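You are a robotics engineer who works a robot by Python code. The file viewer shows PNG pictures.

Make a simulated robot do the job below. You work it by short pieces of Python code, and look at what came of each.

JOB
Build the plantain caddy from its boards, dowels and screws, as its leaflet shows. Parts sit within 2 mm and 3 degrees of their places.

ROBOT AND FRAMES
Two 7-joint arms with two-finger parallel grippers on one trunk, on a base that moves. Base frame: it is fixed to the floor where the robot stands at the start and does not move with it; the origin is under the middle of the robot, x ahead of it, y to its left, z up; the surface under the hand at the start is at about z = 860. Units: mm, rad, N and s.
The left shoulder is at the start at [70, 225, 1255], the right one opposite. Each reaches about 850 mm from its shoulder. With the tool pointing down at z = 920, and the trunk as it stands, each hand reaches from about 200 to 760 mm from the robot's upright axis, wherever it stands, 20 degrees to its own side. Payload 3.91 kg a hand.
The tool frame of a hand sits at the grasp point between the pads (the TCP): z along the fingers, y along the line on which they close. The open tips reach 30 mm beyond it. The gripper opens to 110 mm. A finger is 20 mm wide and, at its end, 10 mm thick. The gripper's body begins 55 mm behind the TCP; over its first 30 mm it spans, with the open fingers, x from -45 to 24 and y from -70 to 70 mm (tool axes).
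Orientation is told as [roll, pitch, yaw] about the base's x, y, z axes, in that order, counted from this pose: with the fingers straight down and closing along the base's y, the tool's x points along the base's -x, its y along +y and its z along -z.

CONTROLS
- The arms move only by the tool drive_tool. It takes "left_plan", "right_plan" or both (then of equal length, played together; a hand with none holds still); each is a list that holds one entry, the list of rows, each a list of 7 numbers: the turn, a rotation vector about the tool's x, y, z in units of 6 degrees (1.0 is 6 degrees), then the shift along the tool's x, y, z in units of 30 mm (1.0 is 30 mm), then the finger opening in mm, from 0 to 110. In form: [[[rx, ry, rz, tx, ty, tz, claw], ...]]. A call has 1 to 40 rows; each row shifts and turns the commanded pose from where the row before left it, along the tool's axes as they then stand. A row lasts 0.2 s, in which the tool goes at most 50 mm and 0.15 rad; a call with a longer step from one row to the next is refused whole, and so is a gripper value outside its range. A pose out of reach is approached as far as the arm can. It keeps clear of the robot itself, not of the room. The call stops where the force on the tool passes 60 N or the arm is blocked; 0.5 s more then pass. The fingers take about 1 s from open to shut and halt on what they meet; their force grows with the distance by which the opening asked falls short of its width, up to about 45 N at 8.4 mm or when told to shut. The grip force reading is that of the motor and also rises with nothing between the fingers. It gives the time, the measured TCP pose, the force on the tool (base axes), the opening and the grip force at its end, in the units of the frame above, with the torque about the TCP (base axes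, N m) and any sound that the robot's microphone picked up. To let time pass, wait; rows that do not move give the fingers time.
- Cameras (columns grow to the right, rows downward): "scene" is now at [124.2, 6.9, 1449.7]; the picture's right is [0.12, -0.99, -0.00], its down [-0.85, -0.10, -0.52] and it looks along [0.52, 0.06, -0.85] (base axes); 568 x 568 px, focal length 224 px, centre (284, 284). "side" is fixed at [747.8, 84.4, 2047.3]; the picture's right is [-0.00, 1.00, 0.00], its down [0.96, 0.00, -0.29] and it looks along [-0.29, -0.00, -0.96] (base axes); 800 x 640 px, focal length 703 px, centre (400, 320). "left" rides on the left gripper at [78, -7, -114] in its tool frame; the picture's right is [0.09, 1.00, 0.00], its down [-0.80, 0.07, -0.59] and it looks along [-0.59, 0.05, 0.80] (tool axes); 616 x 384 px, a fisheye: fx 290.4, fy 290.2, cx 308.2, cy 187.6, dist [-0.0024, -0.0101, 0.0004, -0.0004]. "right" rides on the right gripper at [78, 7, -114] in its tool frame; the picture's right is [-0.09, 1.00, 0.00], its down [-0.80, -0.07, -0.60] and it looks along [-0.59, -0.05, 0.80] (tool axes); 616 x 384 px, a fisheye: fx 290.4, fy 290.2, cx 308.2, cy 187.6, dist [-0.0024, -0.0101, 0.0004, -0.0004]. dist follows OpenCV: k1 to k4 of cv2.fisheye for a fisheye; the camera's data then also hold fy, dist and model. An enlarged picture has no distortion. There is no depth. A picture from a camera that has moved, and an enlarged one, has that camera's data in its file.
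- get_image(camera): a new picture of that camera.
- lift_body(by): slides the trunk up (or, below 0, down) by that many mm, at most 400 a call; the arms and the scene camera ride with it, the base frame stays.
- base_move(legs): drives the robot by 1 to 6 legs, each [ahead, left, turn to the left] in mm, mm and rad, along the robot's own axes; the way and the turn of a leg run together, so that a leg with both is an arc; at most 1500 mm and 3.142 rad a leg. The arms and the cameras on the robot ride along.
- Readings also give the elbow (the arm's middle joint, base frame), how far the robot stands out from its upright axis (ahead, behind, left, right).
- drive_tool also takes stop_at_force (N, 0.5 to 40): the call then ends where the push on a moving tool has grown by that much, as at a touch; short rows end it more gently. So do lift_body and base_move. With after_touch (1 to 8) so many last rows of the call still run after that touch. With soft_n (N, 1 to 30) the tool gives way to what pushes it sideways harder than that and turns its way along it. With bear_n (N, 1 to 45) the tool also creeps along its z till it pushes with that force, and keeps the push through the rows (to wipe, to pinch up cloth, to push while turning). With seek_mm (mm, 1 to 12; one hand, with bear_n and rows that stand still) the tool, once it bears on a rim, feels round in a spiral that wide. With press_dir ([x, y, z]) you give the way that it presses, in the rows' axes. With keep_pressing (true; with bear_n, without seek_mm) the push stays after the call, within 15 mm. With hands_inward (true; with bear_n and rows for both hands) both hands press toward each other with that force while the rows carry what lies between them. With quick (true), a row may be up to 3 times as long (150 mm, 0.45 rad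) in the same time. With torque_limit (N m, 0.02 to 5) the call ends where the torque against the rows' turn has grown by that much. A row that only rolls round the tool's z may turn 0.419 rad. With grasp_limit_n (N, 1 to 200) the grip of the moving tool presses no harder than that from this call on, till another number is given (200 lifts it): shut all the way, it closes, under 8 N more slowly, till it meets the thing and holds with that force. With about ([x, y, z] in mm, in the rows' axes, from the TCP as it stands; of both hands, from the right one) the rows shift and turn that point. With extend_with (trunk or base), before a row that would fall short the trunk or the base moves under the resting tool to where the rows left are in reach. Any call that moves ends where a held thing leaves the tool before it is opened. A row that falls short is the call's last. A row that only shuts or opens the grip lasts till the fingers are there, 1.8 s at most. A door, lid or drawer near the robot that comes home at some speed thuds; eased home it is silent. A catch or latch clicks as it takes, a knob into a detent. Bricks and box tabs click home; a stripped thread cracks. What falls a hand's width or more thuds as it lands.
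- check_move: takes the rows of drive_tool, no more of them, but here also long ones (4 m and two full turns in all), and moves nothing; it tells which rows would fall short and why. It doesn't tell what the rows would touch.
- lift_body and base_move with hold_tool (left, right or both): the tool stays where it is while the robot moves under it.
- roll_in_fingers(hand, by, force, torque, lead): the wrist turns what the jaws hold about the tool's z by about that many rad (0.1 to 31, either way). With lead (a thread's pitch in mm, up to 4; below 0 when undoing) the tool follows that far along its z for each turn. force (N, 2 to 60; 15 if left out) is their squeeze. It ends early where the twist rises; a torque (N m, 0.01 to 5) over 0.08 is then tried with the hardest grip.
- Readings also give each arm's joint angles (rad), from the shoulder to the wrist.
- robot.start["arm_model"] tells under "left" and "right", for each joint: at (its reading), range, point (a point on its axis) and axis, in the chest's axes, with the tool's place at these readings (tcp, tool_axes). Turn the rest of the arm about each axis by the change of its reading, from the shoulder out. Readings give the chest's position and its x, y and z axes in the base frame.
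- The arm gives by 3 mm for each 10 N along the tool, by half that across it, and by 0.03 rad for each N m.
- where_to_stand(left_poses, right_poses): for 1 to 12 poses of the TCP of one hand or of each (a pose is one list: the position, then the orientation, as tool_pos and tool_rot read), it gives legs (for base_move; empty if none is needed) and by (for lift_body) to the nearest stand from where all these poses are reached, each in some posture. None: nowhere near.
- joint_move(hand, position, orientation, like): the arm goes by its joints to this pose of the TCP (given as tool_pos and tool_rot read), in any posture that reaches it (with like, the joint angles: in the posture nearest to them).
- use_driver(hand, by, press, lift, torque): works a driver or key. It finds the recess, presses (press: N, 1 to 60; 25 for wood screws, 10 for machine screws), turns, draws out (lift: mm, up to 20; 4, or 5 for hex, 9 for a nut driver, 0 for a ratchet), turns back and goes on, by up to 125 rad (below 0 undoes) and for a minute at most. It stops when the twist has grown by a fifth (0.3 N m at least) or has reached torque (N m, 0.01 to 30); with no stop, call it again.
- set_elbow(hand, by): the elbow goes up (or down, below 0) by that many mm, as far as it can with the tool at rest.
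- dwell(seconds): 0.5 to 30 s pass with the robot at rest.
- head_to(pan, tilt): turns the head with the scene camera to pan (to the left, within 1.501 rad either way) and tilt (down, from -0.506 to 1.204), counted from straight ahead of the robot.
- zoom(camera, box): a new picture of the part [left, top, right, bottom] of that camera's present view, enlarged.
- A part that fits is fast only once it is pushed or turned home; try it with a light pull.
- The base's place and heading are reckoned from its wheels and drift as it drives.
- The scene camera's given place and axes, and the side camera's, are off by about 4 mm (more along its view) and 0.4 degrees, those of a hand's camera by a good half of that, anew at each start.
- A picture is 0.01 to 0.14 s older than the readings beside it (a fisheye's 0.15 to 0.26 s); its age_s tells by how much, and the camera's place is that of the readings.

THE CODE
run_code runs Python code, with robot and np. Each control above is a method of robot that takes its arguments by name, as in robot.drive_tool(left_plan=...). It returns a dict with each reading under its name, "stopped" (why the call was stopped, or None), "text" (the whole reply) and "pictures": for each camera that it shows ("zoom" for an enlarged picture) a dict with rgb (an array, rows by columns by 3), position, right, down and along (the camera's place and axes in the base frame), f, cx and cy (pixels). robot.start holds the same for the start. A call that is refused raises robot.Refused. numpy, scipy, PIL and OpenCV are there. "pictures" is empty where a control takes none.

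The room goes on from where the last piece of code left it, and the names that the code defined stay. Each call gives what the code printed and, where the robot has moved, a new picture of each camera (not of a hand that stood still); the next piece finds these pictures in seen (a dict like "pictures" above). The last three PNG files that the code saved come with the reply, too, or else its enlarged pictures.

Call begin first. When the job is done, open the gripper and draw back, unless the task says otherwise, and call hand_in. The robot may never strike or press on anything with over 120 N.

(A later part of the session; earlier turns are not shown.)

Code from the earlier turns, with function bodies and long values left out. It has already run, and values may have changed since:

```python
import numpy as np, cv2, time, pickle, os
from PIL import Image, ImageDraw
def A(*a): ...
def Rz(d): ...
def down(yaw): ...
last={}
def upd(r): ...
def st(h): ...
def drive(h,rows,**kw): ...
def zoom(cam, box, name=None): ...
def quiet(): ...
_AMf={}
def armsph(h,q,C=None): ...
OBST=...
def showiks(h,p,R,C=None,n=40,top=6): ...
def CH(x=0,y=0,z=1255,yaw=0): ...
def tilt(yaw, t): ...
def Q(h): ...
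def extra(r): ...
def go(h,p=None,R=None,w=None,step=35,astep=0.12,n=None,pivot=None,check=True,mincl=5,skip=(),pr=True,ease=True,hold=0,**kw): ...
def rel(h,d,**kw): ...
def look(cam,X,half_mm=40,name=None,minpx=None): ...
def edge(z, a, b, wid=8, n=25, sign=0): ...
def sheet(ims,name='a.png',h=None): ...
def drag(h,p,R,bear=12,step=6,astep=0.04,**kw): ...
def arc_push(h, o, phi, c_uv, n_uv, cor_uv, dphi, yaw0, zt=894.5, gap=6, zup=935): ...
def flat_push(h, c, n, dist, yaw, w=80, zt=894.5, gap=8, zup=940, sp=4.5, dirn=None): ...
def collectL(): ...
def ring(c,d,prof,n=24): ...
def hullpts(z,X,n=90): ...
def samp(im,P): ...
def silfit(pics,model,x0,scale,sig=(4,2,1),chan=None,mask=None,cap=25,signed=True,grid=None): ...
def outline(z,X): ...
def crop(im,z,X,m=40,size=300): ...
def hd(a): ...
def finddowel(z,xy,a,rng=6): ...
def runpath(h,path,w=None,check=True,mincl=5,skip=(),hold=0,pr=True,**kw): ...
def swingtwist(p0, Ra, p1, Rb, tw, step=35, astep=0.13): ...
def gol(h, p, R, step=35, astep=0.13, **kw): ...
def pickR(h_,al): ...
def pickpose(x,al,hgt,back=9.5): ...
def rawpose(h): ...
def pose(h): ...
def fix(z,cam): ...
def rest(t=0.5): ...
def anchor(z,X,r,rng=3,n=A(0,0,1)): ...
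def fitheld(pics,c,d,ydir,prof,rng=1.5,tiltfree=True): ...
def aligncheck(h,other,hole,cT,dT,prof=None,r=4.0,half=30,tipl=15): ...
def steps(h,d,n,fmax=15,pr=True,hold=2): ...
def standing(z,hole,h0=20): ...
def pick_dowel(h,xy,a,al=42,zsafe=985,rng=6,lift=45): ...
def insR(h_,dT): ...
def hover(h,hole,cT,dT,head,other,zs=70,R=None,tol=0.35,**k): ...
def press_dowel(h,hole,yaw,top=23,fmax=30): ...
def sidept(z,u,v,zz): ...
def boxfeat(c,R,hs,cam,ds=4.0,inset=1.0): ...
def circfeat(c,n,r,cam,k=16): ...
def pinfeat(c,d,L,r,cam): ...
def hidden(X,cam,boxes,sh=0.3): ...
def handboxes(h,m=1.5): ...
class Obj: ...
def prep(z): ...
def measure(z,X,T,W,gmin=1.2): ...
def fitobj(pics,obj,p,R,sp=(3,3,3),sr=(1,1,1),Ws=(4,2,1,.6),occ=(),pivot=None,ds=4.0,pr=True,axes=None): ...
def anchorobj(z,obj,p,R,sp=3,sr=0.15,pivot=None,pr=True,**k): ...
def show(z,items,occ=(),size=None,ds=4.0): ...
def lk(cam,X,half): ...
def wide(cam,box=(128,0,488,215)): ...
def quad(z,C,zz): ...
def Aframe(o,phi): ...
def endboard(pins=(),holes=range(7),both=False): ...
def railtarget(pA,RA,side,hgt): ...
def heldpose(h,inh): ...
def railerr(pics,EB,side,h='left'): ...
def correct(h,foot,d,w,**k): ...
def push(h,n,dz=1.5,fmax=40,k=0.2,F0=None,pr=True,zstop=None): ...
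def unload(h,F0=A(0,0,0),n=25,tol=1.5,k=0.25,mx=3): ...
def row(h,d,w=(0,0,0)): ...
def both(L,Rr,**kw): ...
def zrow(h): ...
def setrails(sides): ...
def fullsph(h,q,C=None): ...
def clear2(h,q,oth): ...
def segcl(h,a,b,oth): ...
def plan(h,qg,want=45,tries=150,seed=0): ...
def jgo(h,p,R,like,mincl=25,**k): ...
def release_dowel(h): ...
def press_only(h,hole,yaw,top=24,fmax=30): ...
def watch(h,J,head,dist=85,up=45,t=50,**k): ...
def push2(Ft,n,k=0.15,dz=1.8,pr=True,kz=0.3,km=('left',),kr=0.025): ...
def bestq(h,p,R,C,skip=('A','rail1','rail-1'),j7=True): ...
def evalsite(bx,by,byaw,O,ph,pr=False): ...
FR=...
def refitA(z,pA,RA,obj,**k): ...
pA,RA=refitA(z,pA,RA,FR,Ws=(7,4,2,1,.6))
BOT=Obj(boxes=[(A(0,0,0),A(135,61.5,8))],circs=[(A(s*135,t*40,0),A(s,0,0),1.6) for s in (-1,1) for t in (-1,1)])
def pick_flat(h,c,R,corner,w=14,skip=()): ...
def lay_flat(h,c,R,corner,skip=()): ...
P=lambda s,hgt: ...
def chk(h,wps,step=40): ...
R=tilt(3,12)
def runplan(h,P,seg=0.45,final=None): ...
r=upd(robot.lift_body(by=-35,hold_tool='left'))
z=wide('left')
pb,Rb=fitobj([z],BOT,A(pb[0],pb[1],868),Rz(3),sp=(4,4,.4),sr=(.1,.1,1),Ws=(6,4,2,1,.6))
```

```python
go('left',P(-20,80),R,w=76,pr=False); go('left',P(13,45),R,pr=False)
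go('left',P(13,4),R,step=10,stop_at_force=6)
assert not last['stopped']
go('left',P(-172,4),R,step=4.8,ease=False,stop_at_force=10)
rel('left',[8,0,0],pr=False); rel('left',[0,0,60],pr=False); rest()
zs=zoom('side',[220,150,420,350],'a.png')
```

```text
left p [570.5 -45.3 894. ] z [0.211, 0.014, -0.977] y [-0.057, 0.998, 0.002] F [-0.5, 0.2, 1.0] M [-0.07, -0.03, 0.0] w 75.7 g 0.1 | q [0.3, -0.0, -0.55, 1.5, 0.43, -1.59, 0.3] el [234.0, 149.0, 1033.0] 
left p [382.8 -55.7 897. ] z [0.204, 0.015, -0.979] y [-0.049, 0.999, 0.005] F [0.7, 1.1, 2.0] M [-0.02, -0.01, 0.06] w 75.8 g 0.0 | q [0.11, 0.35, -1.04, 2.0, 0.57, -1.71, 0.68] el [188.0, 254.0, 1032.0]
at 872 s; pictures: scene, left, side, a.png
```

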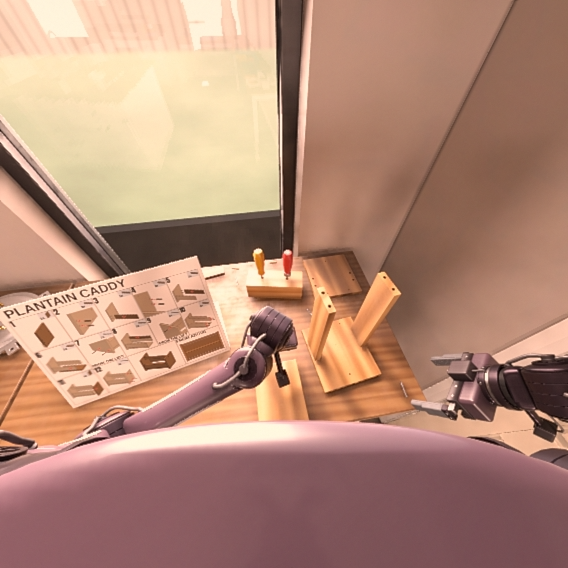

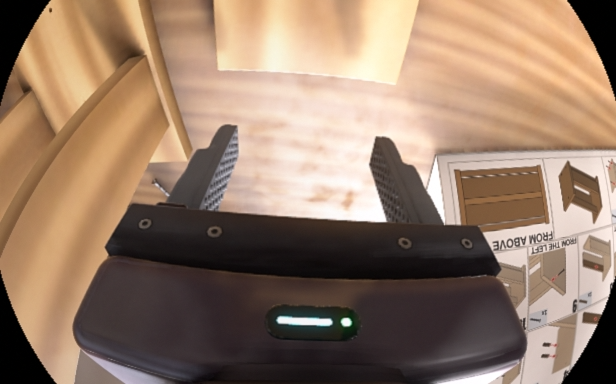

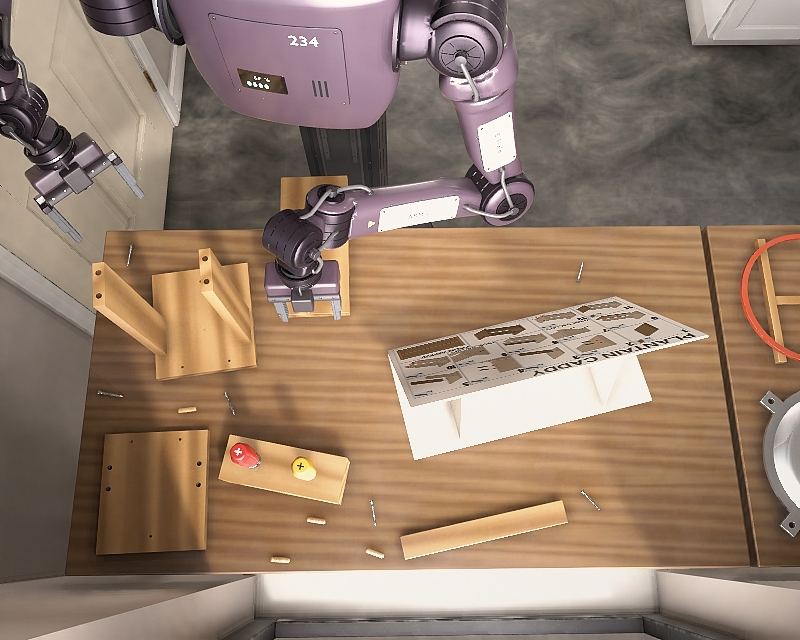

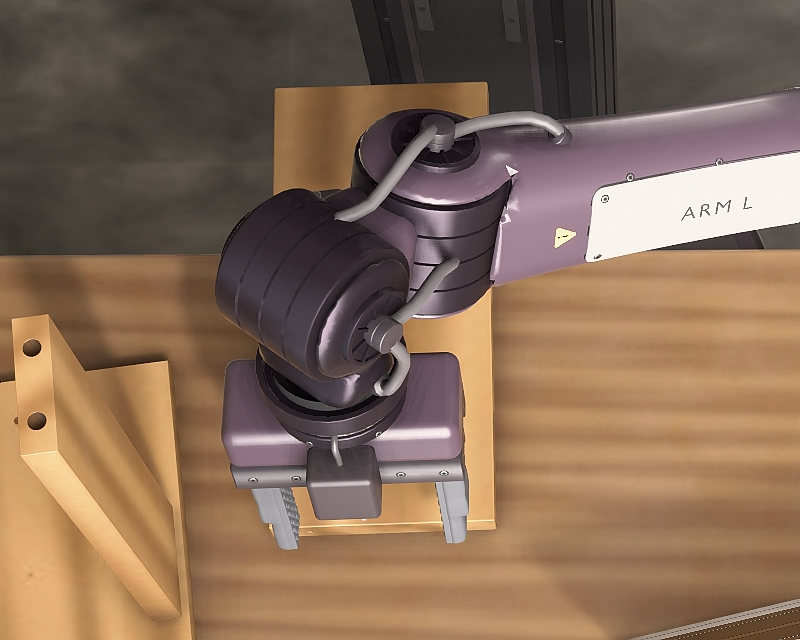

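```python
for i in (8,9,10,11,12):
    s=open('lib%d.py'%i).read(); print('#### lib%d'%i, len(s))
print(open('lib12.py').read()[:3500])
print(last['text'])
ims={c:robot.get_image(camera=c)['pictures'][c] for c in ('scene','side','left')}
Image.fromarray(ims['scene']['rgb']).resize((1136,1136)).save('a.png'); Image.fromarray(ims['side']['rgb']).resize((1200,960)).save('b.png'); Image.fromarray(ims['left']['rgb']).save('c.png')
```

```text
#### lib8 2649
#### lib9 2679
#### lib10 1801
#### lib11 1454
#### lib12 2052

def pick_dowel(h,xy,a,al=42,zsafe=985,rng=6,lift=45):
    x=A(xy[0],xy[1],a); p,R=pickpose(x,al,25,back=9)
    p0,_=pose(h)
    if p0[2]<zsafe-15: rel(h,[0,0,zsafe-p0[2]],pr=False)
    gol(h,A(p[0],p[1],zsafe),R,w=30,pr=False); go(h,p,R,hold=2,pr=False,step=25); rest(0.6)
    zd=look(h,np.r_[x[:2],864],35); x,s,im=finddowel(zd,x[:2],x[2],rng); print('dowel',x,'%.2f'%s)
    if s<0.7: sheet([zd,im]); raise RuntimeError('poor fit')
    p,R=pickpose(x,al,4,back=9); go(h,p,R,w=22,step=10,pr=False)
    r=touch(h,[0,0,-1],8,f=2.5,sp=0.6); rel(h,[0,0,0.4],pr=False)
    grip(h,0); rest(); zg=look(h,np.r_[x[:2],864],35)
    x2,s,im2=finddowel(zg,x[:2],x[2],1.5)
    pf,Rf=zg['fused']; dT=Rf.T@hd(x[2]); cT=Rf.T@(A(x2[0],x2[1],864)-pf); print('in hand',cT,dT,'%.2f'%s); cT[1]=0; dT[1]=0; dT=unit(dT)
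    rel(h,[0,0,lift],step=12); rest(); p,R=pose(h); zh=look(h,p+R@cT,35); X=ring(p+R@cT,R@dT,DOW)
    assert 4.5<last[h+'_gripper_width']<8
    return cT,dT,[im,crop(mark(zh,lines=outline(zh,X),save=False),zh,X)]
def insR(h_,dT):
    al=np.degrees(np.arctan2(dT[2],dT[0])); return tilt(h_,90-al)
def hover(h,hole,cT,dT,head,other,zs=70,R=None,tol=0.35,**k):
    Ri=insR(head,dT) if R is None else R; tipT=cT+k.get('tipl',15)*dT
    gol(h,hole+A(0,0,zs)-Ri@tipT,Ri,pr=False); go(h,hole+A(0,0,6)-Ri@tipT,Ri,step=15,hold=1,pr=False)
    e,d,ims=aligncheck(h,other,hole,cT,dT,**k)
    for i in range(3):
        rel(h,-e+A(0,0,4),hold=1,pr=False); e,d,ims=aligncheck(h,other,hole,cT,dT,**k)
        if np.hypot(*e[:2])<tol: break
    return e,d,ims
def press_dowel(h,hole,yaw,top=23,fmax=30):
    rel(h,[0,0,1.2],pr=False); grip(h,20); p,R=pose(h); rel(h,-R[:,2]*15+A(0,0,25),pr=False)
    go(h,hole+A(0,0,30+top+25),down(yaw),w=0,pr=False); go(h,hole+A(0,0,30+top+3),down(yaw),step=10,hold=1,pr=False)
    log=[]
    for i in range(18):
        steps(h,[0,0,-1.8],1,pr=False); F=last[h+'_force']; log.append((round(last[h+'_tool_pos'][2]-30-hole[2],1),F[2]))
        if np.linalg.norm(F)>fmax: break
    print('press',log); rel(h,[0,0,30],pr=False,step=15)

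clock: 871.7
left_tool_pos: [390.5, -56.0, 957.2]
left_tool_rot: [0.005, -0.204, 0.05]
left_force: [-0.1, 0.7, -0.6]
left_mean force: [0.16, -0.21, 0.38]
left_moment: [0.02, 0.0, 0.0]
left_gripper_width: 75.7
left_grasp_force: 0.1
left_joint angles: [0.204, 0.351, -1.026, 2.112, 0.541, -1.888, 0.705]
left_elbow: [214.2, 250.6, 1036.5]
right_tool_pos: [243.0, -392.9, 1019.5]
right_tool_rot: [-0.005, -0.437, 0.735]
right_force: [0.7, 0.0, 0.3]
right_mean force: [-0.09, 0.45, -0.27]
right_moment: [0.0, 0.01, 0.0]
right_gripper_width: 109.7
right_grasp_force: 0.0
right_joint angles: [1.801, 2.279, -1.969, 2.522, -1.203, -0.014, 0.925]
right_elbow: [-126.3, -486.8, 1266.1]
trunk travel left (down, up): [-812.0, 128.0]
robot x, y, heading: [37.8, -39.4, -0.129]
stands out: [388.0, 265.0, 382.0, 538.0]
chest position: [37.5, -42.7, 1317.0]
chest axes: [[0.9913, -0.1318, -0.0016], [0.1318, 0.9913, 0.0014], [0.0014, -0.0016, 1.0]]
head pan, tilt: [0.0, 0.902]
at 872 s; pictures: a.png, b.png, c.png
```

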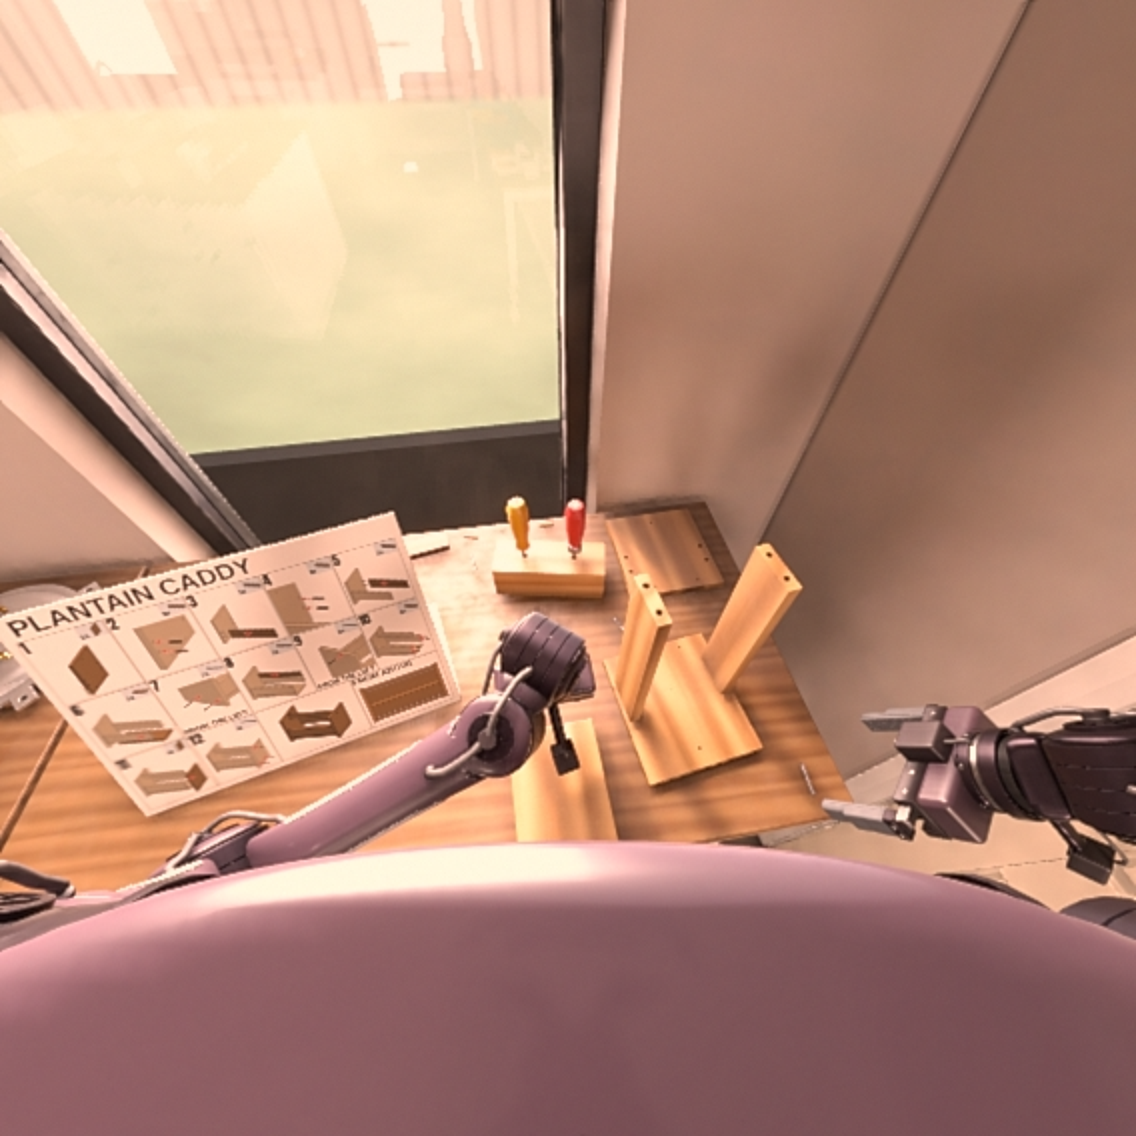

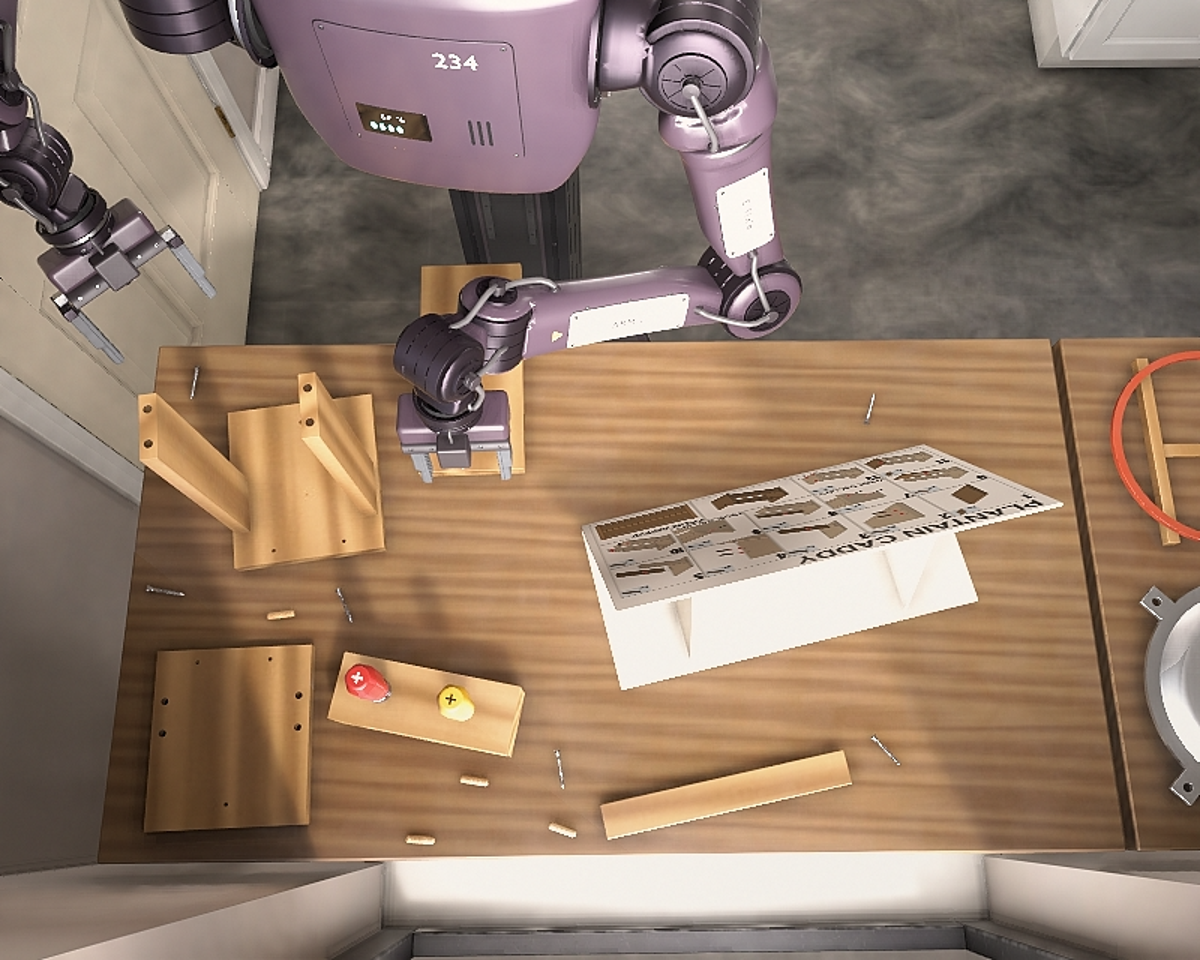

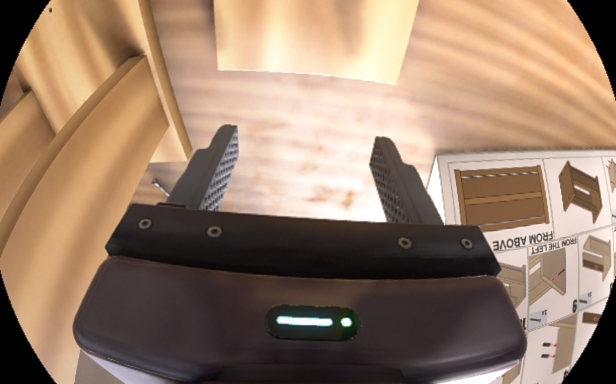

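View /workdir/runs/start0/leaf.png

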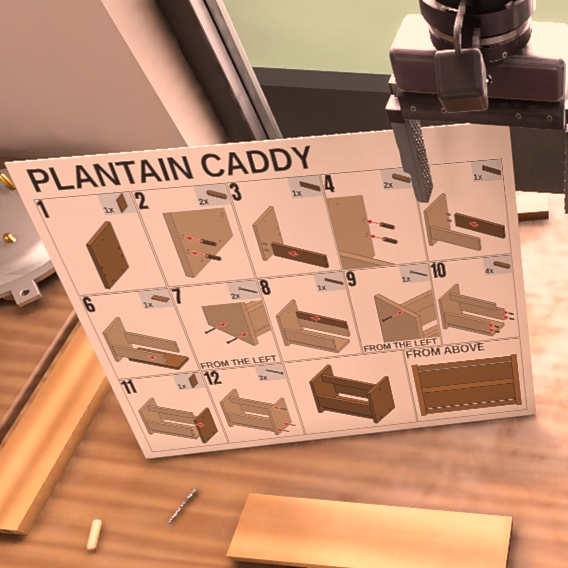

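```python
print(BOT.boxes,BOT.circs); print(FR.boxes,FR.circs,FR.pins); print(pb,Rb); print(pA,RA); print({k:(np.round(v[0]).tolist(),np.round(v[2]).tolist()) for k,v in OBST.items()})
import dis,io
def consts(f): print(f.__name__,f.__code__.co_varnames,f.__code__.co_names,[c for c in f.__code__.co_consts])
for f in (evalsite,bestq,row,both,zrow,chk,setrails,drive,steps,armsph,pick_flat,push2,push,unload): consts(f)
print(evalsite(45,-40,-8,A(378,-200),18,pr=True))
```

```text
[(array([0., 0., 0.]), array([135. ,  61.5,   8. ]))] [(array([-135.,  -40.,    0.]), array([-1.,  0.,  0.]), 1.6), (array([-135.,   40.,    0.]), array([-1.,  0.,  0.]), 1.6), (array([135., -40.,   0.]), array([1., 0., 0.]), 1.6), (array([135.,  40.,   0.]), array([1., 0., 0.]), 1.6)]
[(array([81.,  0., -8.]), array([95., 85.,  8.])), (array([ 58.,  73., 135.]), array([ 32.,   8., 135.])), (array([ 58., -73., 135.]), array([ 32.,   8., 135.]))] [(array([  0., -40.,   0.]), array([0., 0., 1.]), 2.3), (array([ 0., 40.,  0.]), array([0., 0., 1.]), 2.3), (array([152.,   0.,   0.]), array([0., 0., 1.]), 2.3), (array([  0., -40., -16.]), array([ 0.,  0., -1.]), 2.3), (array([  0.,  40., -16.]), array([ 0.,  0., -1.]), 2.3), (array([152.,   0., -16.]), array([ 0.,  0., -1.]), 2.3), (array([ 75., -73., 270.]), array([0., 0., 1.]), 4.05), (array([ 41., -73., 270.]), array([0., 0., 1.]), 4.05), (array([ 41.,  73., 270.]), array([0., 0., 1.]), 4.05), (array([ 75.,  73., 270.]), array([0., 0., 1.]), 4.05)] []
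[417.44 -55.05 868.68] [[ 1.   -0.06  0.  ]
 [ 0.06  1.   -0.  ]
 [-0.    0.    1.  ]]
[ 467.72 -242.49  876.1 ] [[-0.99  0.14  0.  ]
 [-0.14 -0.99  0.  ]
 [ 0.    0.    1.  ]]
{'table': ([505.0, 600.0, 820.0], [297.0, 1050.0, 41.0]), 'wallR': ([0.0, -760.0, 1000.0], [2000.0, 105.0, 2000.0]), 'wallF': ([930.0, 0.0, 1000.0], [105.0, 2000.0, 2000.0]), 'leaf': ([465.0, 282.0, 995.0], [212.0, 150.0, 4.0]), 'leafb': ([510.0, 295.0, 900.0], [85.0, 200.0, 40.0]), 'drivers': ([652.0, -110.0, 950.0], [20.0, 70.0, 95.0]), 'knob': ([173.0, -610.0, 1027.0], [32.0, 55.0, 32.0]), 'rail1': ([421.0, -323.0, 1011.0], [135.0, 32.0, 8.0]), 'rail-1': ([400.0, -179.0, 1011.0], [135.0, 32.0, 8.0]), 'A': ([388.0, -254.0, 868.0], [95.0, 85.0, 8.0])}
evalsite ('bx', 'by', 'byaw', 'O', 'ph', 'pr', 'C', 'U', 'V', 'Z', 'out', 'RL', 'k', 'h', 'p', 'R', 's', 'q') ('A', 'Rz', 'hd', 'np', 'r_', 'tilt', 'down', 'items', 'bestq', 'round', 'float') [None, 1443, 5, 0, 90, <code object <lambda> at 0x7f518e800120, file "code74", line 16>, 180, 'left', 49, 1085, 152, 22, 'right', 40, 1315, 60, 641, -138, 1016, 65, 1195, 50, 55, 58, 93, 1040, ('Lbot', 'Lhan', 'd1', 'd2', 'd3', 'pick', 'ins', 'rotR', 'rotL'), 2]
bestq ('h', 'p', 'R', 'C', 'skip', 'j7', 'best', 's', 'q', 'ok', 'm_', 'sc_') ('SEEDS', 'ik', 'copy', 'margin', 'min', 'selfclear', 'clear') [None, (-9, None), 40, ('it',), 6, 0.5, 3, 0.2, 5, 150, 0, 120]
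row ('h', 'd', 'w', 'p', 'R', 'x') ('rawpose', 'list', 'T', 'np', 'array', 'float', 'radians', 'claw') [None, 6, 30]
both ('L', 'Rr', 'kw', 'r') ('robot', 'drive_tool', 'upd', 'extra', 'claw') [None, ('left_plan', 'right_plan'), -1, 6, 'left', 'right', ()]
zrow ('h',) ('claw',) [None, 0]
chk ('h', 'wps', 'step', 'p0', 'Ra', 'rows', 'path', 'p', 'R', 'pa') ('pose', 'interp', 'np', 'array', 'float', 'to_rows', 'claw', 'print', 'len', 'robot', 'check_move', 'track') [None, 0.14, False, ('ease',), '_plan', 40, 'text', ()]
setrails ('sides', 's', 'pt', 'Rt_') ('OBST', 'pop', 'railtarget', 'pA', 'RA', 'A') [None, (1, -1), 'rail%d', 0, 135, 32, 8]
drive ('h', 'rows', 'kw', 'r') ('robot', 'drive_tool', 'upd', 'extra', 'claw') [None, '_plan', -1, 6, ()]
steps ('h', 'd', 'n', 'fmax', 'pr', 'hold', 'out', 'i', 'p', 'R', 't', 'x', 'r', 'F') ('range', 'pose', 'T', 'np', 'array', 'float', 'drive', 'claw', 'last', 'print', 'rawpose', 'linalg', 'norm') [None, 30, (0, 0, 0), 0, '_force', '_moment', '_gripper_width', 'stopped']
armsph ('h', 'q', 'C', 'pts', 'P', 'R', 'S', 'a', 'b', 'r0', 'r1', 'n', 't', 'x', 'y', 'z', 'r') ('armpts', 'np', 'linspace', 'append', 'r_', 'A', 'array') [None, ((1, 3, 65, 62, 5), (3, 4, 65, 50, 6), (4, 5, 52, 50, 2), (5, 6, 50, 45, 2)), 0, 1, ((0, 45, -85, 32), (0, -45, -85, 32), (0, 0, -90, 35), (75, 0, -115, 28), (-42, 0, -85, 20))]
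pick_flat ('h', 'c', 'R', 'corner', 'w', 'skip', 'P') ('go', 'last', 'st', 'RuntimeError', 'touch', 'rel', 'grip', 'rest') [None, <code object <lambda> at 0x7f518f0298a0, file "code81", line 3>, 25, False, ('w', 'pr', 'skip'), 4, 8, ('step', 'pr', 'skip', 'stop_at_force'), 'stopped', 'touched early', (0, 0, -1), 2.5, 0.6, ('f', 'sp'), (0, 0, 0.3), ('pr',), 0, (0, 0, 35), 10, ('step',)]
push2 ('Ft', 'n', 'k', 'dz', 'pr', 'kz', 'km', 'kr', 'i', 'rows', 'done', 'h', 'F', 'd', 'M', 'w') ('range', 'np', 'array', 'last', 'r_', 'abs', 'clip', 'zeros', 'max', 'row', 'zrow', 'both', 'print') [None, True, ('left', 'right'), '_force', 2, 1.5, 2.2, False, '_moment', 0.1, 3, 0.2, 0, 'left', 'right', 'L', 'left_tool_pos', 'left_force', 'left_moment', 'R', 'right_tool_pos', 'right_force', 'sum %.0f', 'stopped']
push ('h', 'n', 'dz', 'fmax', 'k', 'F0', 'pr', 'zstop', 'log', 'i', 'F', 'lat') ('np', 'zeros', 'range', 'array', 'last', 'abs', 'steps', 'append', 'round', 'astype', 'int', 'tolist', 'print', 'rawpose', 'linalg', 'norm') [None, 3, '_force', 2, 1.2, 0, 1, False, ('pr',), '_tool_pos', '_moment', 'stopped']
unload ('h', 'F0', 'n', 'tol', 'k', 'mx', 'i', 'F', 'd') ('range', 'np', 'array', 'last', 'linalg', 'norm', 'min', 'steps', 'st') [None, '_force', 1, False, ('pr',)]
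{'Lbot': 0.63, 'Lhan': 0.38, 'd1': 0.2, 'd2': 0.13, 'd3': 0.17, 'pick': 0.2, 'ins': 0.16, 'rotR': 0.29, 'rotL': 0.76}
at 872 s; pictures: none, as the robot has not moved
```

```python
print({h:(np.round(_AMf[h]['lo'],2).tolist(),np.round(_AMf[h]['hi'],2).tolist()) for h in ('left','right')})
Z=A(0,0,1)
def HR(head,camup=True):
    # horizontal hand pointing along heading, closing axis horizontal
    R=tilt(head,90)
    return R@Rz(180) if camup else R
print(HR(0,True),HR(0,False))
U0=RA[:,0]; V0=RA[:,1]
cen=pA+58*U0+Z*125
print(cen,V0)
for bx,by,byaw,cz in [(38,-39,-7.4,1317),(0,-60,-10,1317),(-40,-60,-15,1317),(0,-100,-10,1250)]:
    C=CH(bx,by,cz,byaw); print('STAND',bx,by,byaw,cz)
    for h,s,head in (('right',1,98.3),('left',-1,-81.7)):
        for cu in (True,):
            print(h,cu); showiks(h,cen+s*V0*83,HR(head,cu),C,n=25,top=4)
```

```text
{'left': ([-1.15, -0.4, -2.57, 0.03, -1.47, -2.01, -3.0], [2.97, 2.57, 2.57, 2.51, 1.47, 2.01, 3.0]), 'right': ([-1.15, -0.4, -2.57, 0.03, -1.47, -2.01, -3.0], [2.97, 2.57, 2.57, 2.51, 1.47, 2.01, 3.0])}
[[ 0.  0.  1.]
 [ 0. -1.  0.]
 [ 1.  0. -0.]] [[-0.  0.  1.]
 [ 0.  1.  0.]
 [-1.  0. -0.]]
[ 410.33 -250.89 1001.1 ] [ 0.14 -0.99  0.  ]
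STAND 38 -39 -7.4 1317
right True
  q [1.14, 1.07, -1.99, 1.29, 0.35, 1.57, -2.04] mg 0.44 el [188.0, -539.0, 1243.0] (51, 'wallR5') 263
  q [0.99, 1.0, -1.91, 1.18, 0.93, 1.61, -1.52] mg 0.40 el [191.0, -529.0, 1216.0] (36, 'knob7') 252
  q [1.2, 1.05, -1.93, 1.29, -0.36, 1.57, -2.64] mg 0.37 el [196.0, -538.0, 1252.0] (52, 'wallR5') 261
  q [0.86, 0.95, -1.75, 1.1, 1.19, 1.68, -1.23] mg 0.28 el [191.0, -518.0, 1191.0] (25, 'knob7') 242
left True
  q [0.57, 0.75, -1.5, 1.88, 0.18, 0.27, -2.46] mg 0.54 el [289.0, 348.0, 1122.0] (56, 'rail-116') 92
  q [0.27, 0.68, -1.1, 1.88, -0.13, 0.28, -2.63] mg 0.37 el [233.0, 341.0, 1085.0] (56, 'rail-116') 91
  q [1.15, 0.58, -2.27, 1.84, 0.77, 0.14, -2.13] mg 0.29 el [386.0, 298.0, 1201.0] (56, 'rail-116') 99
  q [0.12, 0.61, -0.9, 1.88, -0.31, 0.26, -2.73] mg 0.27 el [202.0, 328.0, 1066.0] (56, 'rail-116') 91
STAND 0 -60 -10 1317
right True
  q [1.06, 0.86, -1.89, 1.09, 0.66, 1.6, -1.68] mg 0.41 el [171.0, -534.0, 1209.0] (29, 'knob7') 228
  q [1.19, 0.86, -1.86, 1.14, -0.43, 1.58, -2.63] mg 0.37 el [182.0, -537.0, 1234.0] (53, 'wallR5') 232
  q [0.93, 0.78, -1.75, 0.97, 1.05, 1.68, -1.29] mg 0.33 el [173.0, -517.0, 1180.0] (14, 'knob7') 212
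  q [1.21, 0.8, -1.87, 1.06, -0.8, 1.61, -2.97] mg 0.03 el [200.0, -526.0, 1235.0] (56, 'rail116') 222
left True
  q [0.59, 0.83, -1.45, 1.85, 0.18, 0.35, -2.39] mg 0.61 el [265.0, 335.0, 1138.0] (56, 'rail-116') 115
  q [0.36, 0.79, -1.14, 1.85, -0.05, 0.35, -2.52] mg 0.48 el [229.0, 333.0, 1110.0] (56, 'rail-116') 114
  q [1.17, 0.69, -2.25, 1.81, 0.75, 0.23, -2.08] mg 0.32 el [353.0, 291.0, 1212.0] (56, 'rail-116') 122
  q [0.08, 0.63, -0.73, 1.84, -0.41, 0.32, -2.72] mg 0.29 el [173.0, 307.0, 1069.0] (56, 'rail-116') 113
STAND -40 -60 -15 1317
right True
  q [1.1, 0.6, -1.82, 0.83, 0.27, 1.69, -1.95] mg 0.31 el [150.0, -501.0, 1198.0] (33, 'knob7') 186
  q [1.2, 0.57, -1.89, 0.82, -0.35, 1.7, -2.52] mg 0.31 el [167.0, -497.0, 1217.0] (56, 'rail116') 185
  q [1.05, 0.58, -1.77, 0.78, 0.5, 1.72, -1.72] mg 0.28 el [149.0, -495.0, 1184.0] (24, 'knob7') 179
  q [0.99, 0.54, -1.69, 0.71, 0.71, 1.78, -1.51] mg 0.22 el [150.0, -483.0, 1169.0] (21, 'knob7') 167
left True
  q [0.43, 0.87, -1.19, 1.81, 0.07, 0.4, -2.41] mg 0.59 el [234.0, 326.0, 1131.0] (56, 'rail-116') 138
  q [0.25, 0.8, -0.93, 1.81, -0.13, 0.4, -2.52] mg 0.48 el [205.0, 321.0, 1107.0] (56, 'rail-116') 137
  q [0.11, 0.69, -0.69, 1.8, -0.34, 0.37, -2.64] mg 0.36 el [174.0, 306.0, 1081.0] (56, 'rail-116') 135
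  q [1.23, 0.74, -2.32, 1.75, 0.84, 0.23, -1.97] mg 0.25 el [343.0, 271.0, 1228.0] (56, 'rail-116') 149
STAND 0 -100 -10 1250
right True
  q [1.33, 0.87, -2.19, 1.31, 1.02, 1.38, -1.36] mg 0.37 el [186.0, -582.0, 1192.0] (8, 'wallR5') 237
  q [1.12, 0.9, -1.47, 1.29, -1.08, 1.38, -2.98] mg 0.03 el [173.0, -582.0, 1165.0] (8, 'wallR5') 237
  q [1.31, 0.77, -2.27, 1.17, 1.45, 1.32, -1.01] mg 0.02 el [207.0, -564.0, 1180.0] (24, 'knob7') 221
  q [1.16, 0.95, -1.57, 1.36, -0.79, 1.4, -2.74] mg 0.26 el [163.0, -591.0, 1175.0] (-1, 'wallR5') 241
left True
  q [0.08, 0.84, -0.67, 2.07, -0.34, 0.3, -2.52] mg 0.44 el [178.0, 317.0, 1042.0] (56, 'rail-116') 107
  q [0.28, 0.96, -0.95, 2.08, -0.12, 0.32, -2.42] mg 0.44 el [211.0, 334.0, 1076.0] (56, 'rail-116') 105
  q [0.59, 1.04, -1.34, 2.08, 0.11, 0.32, -2.31] mg 0.44 el [248.0, 339.0, 1113.0] (56, 'rail-116') 104
  q [-0.04, 0.69, -0.46, 2.06, -0.55, 0.26, -2.61] mg 0.39 el [149.0, 292.0, 1013.0] (56, 'rail-116') 105
at 872 s; pictures: none, as the robot has not moved
```

```python
zs=look('side',A(243,-64,876),170)
pb0=A(243,-64,868); Rb0=Rz(3)
zs['occ']=handboxes('left')
pb,Rb=fitobj([zs],BOT,pb0+A(3.5,-4.8,0),Rb0,sp=(8,8,0.01),sr=(0.01,0.01,3),Ws=(8,4,2,1)); print(pb+A(-3.5,4.8,0),np.degrees(np.arctan2(Rb[1,0],Rb[0,0])))
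sheet([show(zs,[(BOT,pb,Rb)])])
pb=pb+A(-3.5,4.8,0)
for R_ in (down(-90),down(90),tilt(-90,12),tilt(-60,12)):
    print('---'); showiks('left',A(243,-146,895),R_,n=20,top=3)
```

```text
fit n [144] in 0.31 d [-1.53 -3.63 -0.  ] rot [-0.   -0.   -0.62] sd [0.06 0.06 0.01] [0.01 0.01 0.03]
[241.47 -67.63 868.  ] 2.3751924220164224
---
  q [0.21, 0.14, -1.44, 1.89, 0.84, -1.87, -0.82] mg 0.13 el [199.0, 186.0, 1025.0] (52, 'rail-115') 13
  q [1.42, -0.18, -2.03, 1.84, -1.19, -0.25, 2.14] mg 0.22 el [407.0, 63.0, 1266.0] (52, 'rail-115') -7
---
  q [-0.01, 0.13, -1.17, 1.93, 0.17, -1.82, 2.71] mg 0.19 el [140.0, 192.0, 1018.0] (52, 'rail-116') 13
  q [-0.12, 0.07, -1.01, 1.93, -0.25, -1.82, 2.95] mg 0.05 el [109.0, 180.0, 1018.0] (52, 'rail-116') 13
  q [1.2, -0.09, -1.87, 1.8, -1.4, -0.41, -1.1] mg 0.06 el [398.0, 90.0, 1206.0] (46, 'rail-19') 4
---
  q [-0.22, 0.16, -0.99, 2.04, 0.03, -1.6, -0.48] mg 0.41 el [84.0, 212.0, 1023.0] (60, 'rail-115') 15
  q [1.01, 0.14, -1.73, 1.94, -1.31, -0.67, 1.82] mg 0.16 el [385.0, 163.0, 1155.0] (53, 'rail-111') 15
  q [-0.1, 0.18, -1.19, 2.02, 0.65, -1.62, -0.9] mg 0.39 el [115.0, 212.0, 1020.0] (60, 'rail-115') 15
---
  q [0.11, 0.23, -1.44, 2.0, 0.88, -1.62, -0.34] mg 0.39 el [175.0, 218.0, 1023.0] (83, 'rail-115') 11
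  q [0.18, 0.2, -1.53, 1.96, 1.16, -1.65, -0.52] mg 0.31 el [192.0, 205.0, 1025.0] (83, 'rail-115') 11
  q [0.96, 0.08, -1.73, 1.92, -1.45, -0.81, 2.45] mg 0.02 el [375.0, 145.0, 1143.0] (61, 'rail-111') -3
at 872 s; pictures: a.png
```

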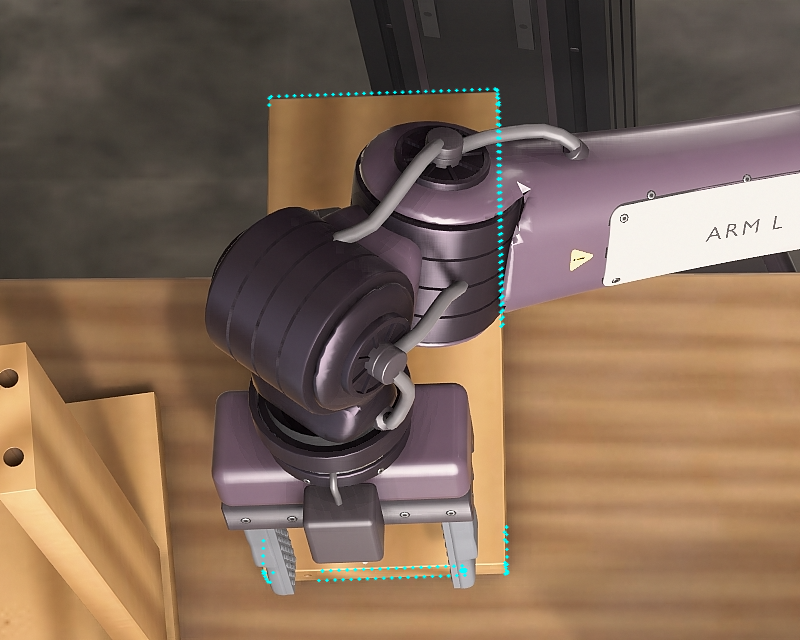

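```python
Rp=tilt(-88,8)
chk('left',[(A(330,-40,965),tilt(-45,10)),(A(262,-150,950),Rp),(A(262,-150,896),Rp),(A(259,-70,896),Rp)])
quiet()
```

```text
17 left hand would fall short: row 5, 6, 7, 8, 9, 10, 11, 12 (row 5: the arm would meet the robot's body; short by 11.0 mm and 0.14 rad; another posture of the arm reaches the last pose; with extend_with the robot looks for a place from which the rows are in reach) {'ok': True, 'cl': (40, 'rail-115'), 'sc': -27, 'mg': 0.14}
at 872 s; pictures: scene, side, q.png
```

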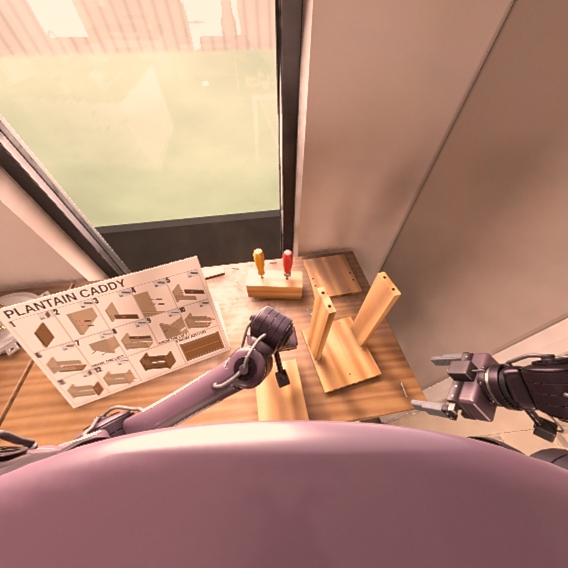

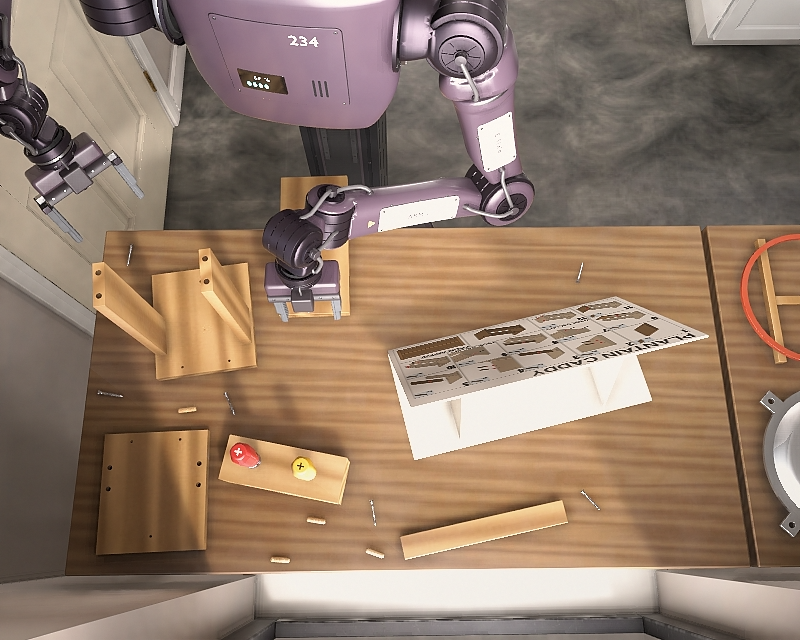

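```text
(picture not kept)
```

```python
def base(*legs,**k):
    r=robot.base_move(legs=[[float(x) for x in l] for l in legs],**k); upd(r); extra(r); print('base',last['robot x, y, heading'],'chest',last['chest position'],r['stopped']); return r
def trunk(by,**k):
    r=robot.lift_body(by=float(by),**k); upd(r); extra(r); print('chest',last['chest position'],r['stopped']); return r
rel('left',[0,20,25],pr=False)
base([-110,0,0]); st('left'); st('right')
chk('left',[(A(290,-40,975),tilt(-45,10)),(A(262,-150,950),Rp),(A(262,-150,896),Rp),(A(259,-70,896),Rp)])
```

```text
base [-72.4, -25.9, -0.134] chest [-71.8, -28.6, 1316.3] None
left p [282.7 -19.3 981.4] z [0.202, 0.015, -0.979] y [-0.051, 0.999, 0.005] F [-0.4, -0.3, -0.4] M [0.02, 0.01, -0.01] w 75.7 g 0.0 | q [0.2, 0.39, -0.98, 2.2, 0.54, -1.96, 0.68] el [109.0, 277.0, 1041.0] 
right p [ 133.4 -378.8 1021.1] z [0.318, 0.28, -0.906] y [-0.669, 0.743, -0.005] F [1.1, -0.2, 0.1] M [0.0, 0.02, -0.02] w 109.7 g 0.2 | q [1.8, 2.28, -1.97, 2.52, -1.2, -0.01, 0.92] el [-236.0, -471.0, 1270.0] 
17 left hand would fall short: row 4, 5, 6, 7, 8, 9, 10, 11, 12 (row 4: the arm would meet the robot's body; short by 4.0 mm and 0.122 rad; another posture of the arm reaches the last pose; with extend_with the robot looks for a place from which the rows are in reach) {'ok': True, 'cl': (40, 'rail-115'), 'sc': -1, 'mg': 0.08}
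at 875 s; pictures: scene, right, left, side
```

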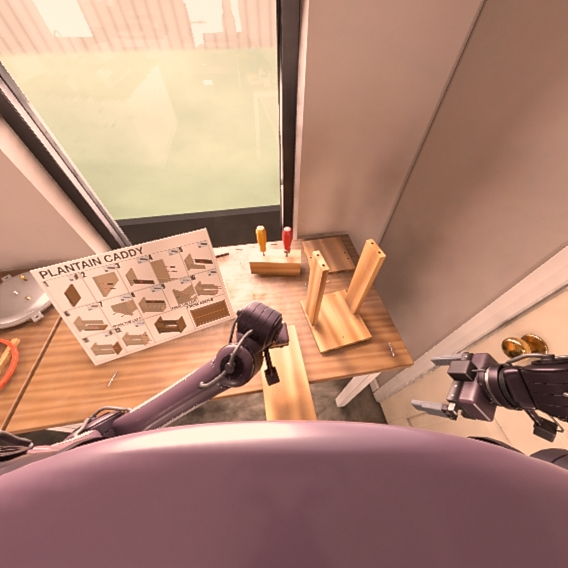

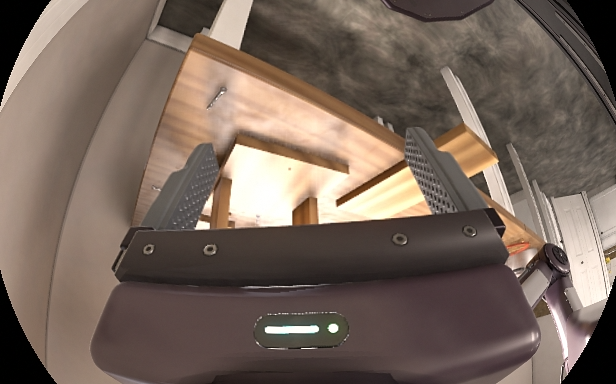

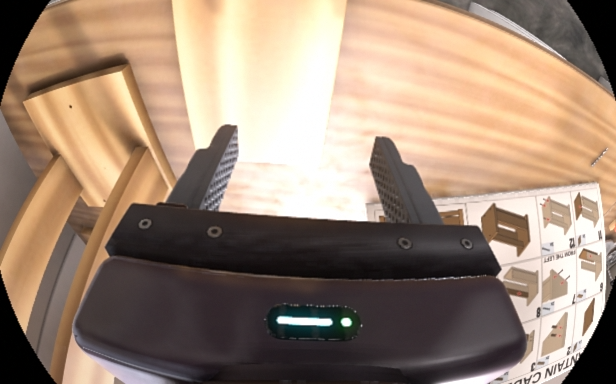

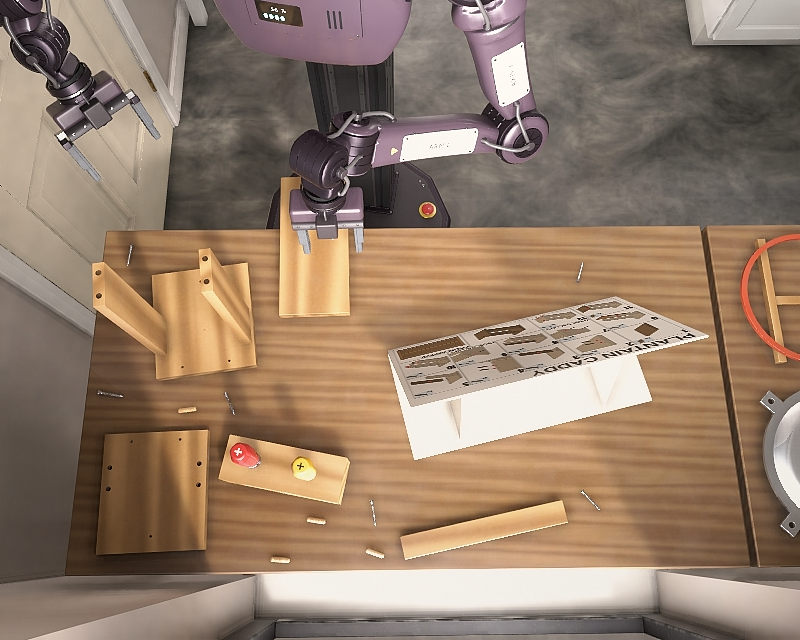

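```python
trunk(100); st('left')
chk('left',[(A(290,-20,975),tilt(0,12)),(A(280,-60,950),tilt(-45,10)),(A(262,-150,945),Rp),(A(262,-150,896),Rp),(A(259,-70,896),Rp)])
quiet()
```

```text
chest [-69.6, -27.9, 1415.1] None
left p [ 282.2  -19.7 1080.9] z [0.202, 0.015, -0.979] y [-0.051, 0.999, 0.005] F [-0.5, -0.8, -0.1] M [-0.02, -0.01, -0.02] w 75.7 g 0.0 | q [0.2, 0.39, -0.98, 2.2, 0.54, -1.96, 0.68] el [108.0, 279.0, 1142.0] 
20 every row is in reach {'ok': True, 'cl': (40, 'rail-115'), 'sc': 11, 'mg': 0.17}
at 877 s; pictures: scene, right, left, side, q.png
```

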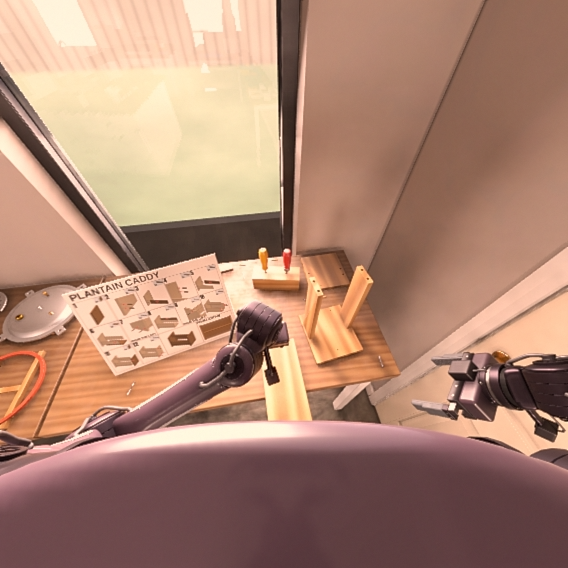

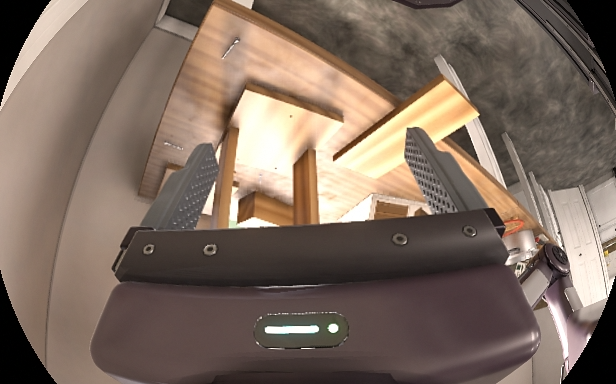

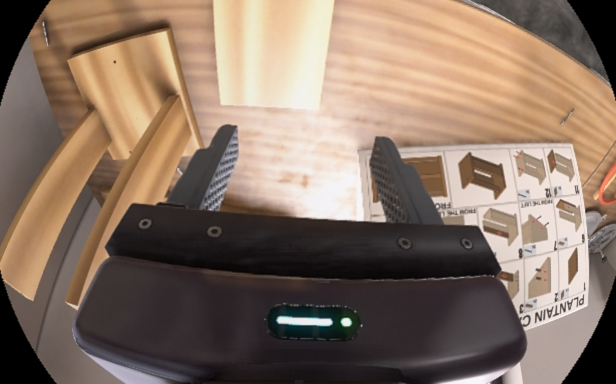

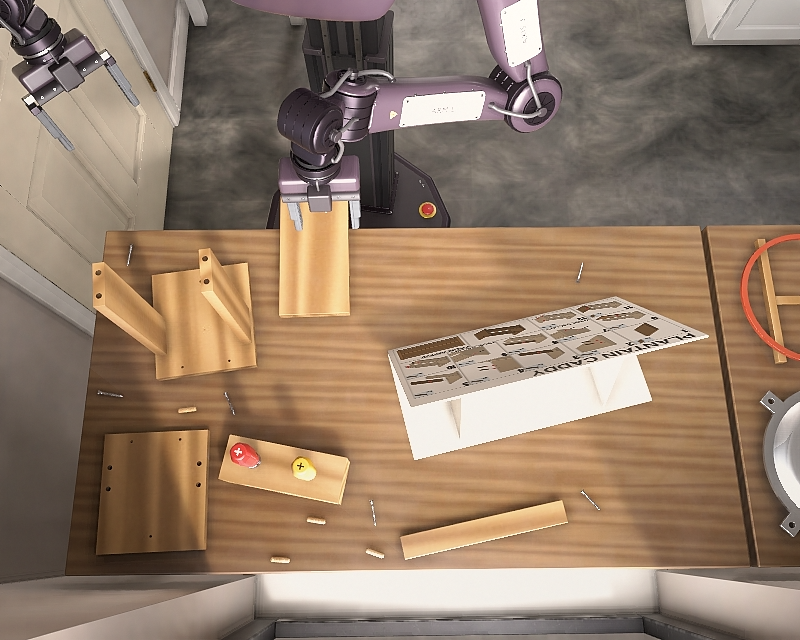

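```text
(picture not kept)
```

```python
zl=wide('left',(60,0,420,215))
pA2,RA2=fitobj([zl],FR,pA,RA,sp=(4,4,1),sr=(.2,.2,1),pivot=pA+58*U0); pb2,Rb2=fitobj([zl],BOT,pb,Rb,sp=(4,4,.5),sr=(.1,.1,1))
sheet([show(zl,[(FR,pA2,RA2),(BOT,pb2,Rb2)])]); print(pA2,pb2)
assert np.linalg.norm(pb2-pb)<6 and np.linalg.norm(pA2-pA)<6
go('left',A(290,-20,975),tilt(0,12),pr=False); go('left',A(280,-60,950),tilt(-45,10),pr=False); go('left',A(258,-147,945),Rp,pr=False)
go('left',A(258,-147,896),Rp,step=15,stop_at_force=8)
assert not last['stopped']
go('left',A(255,-66,896),Rp,step=4.5,stop_at_force=12,ease=False)
rel('left',[0,-5,0],pr=False); rel('left',[0,0,45])
```

```text
fit n [514] in 0.79 d [2.56 4.92 0.76] rot [-0.04 -0.06  0.48] sd [0.06 0.09 0.14] [0.04 0.03 0.01]
fit n [147] in 0.95 d [2.66 5.28 0.75] rot [-0.04  0.24  0.28] sd [0.14 0.03 0.14] [0.08 0.08 0.03]
[ 470.2  -237.09  876.91] [244.13 -62.34 868.75]
left p [ 257.5 -147.8  898.4] z [-0.0, -0.142, -0.99] y [1.0, 0.031, -0.005] F [0.5, -0.5, -1.7] M [-0.01, 0.03, -0.01] w 75.7 g 0.1 | q [-0.04, -0.06, -0.7, 1.53, -0.18, -1.43, -0.53] el [28.0, 158.0, 1116.0] 
left p [255.6 -65.8 897. ] z [0.007, -0.138, -0.99] y [0.999, 0.038, 0.002] F [-0.8, -2.0, 1.2] M [-0.05, 0.04, 0.06] w 75.8 g 0.2 | q [-0.21, 0.04, -0.52, 1.73, -0.28, -1.44, -0.61] el [-18.0, 195.0, 1118.0] 
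left p [254.1 -72.3 941.3] z [0.006, -0.134, -0.991] y [0.999, 0.037, 0.001] F [0.1, -1.2, -0.5] M [0.01, 0.04, -0.02] w 75.7 g 0.1 | q [-0.22, 0.0, -0.52, 1.85, -0.28, -1.56, -0.61] el [-22.0, 184.0, 1120.0]
at 891 s; pictures: scene, left, side, a.png
```

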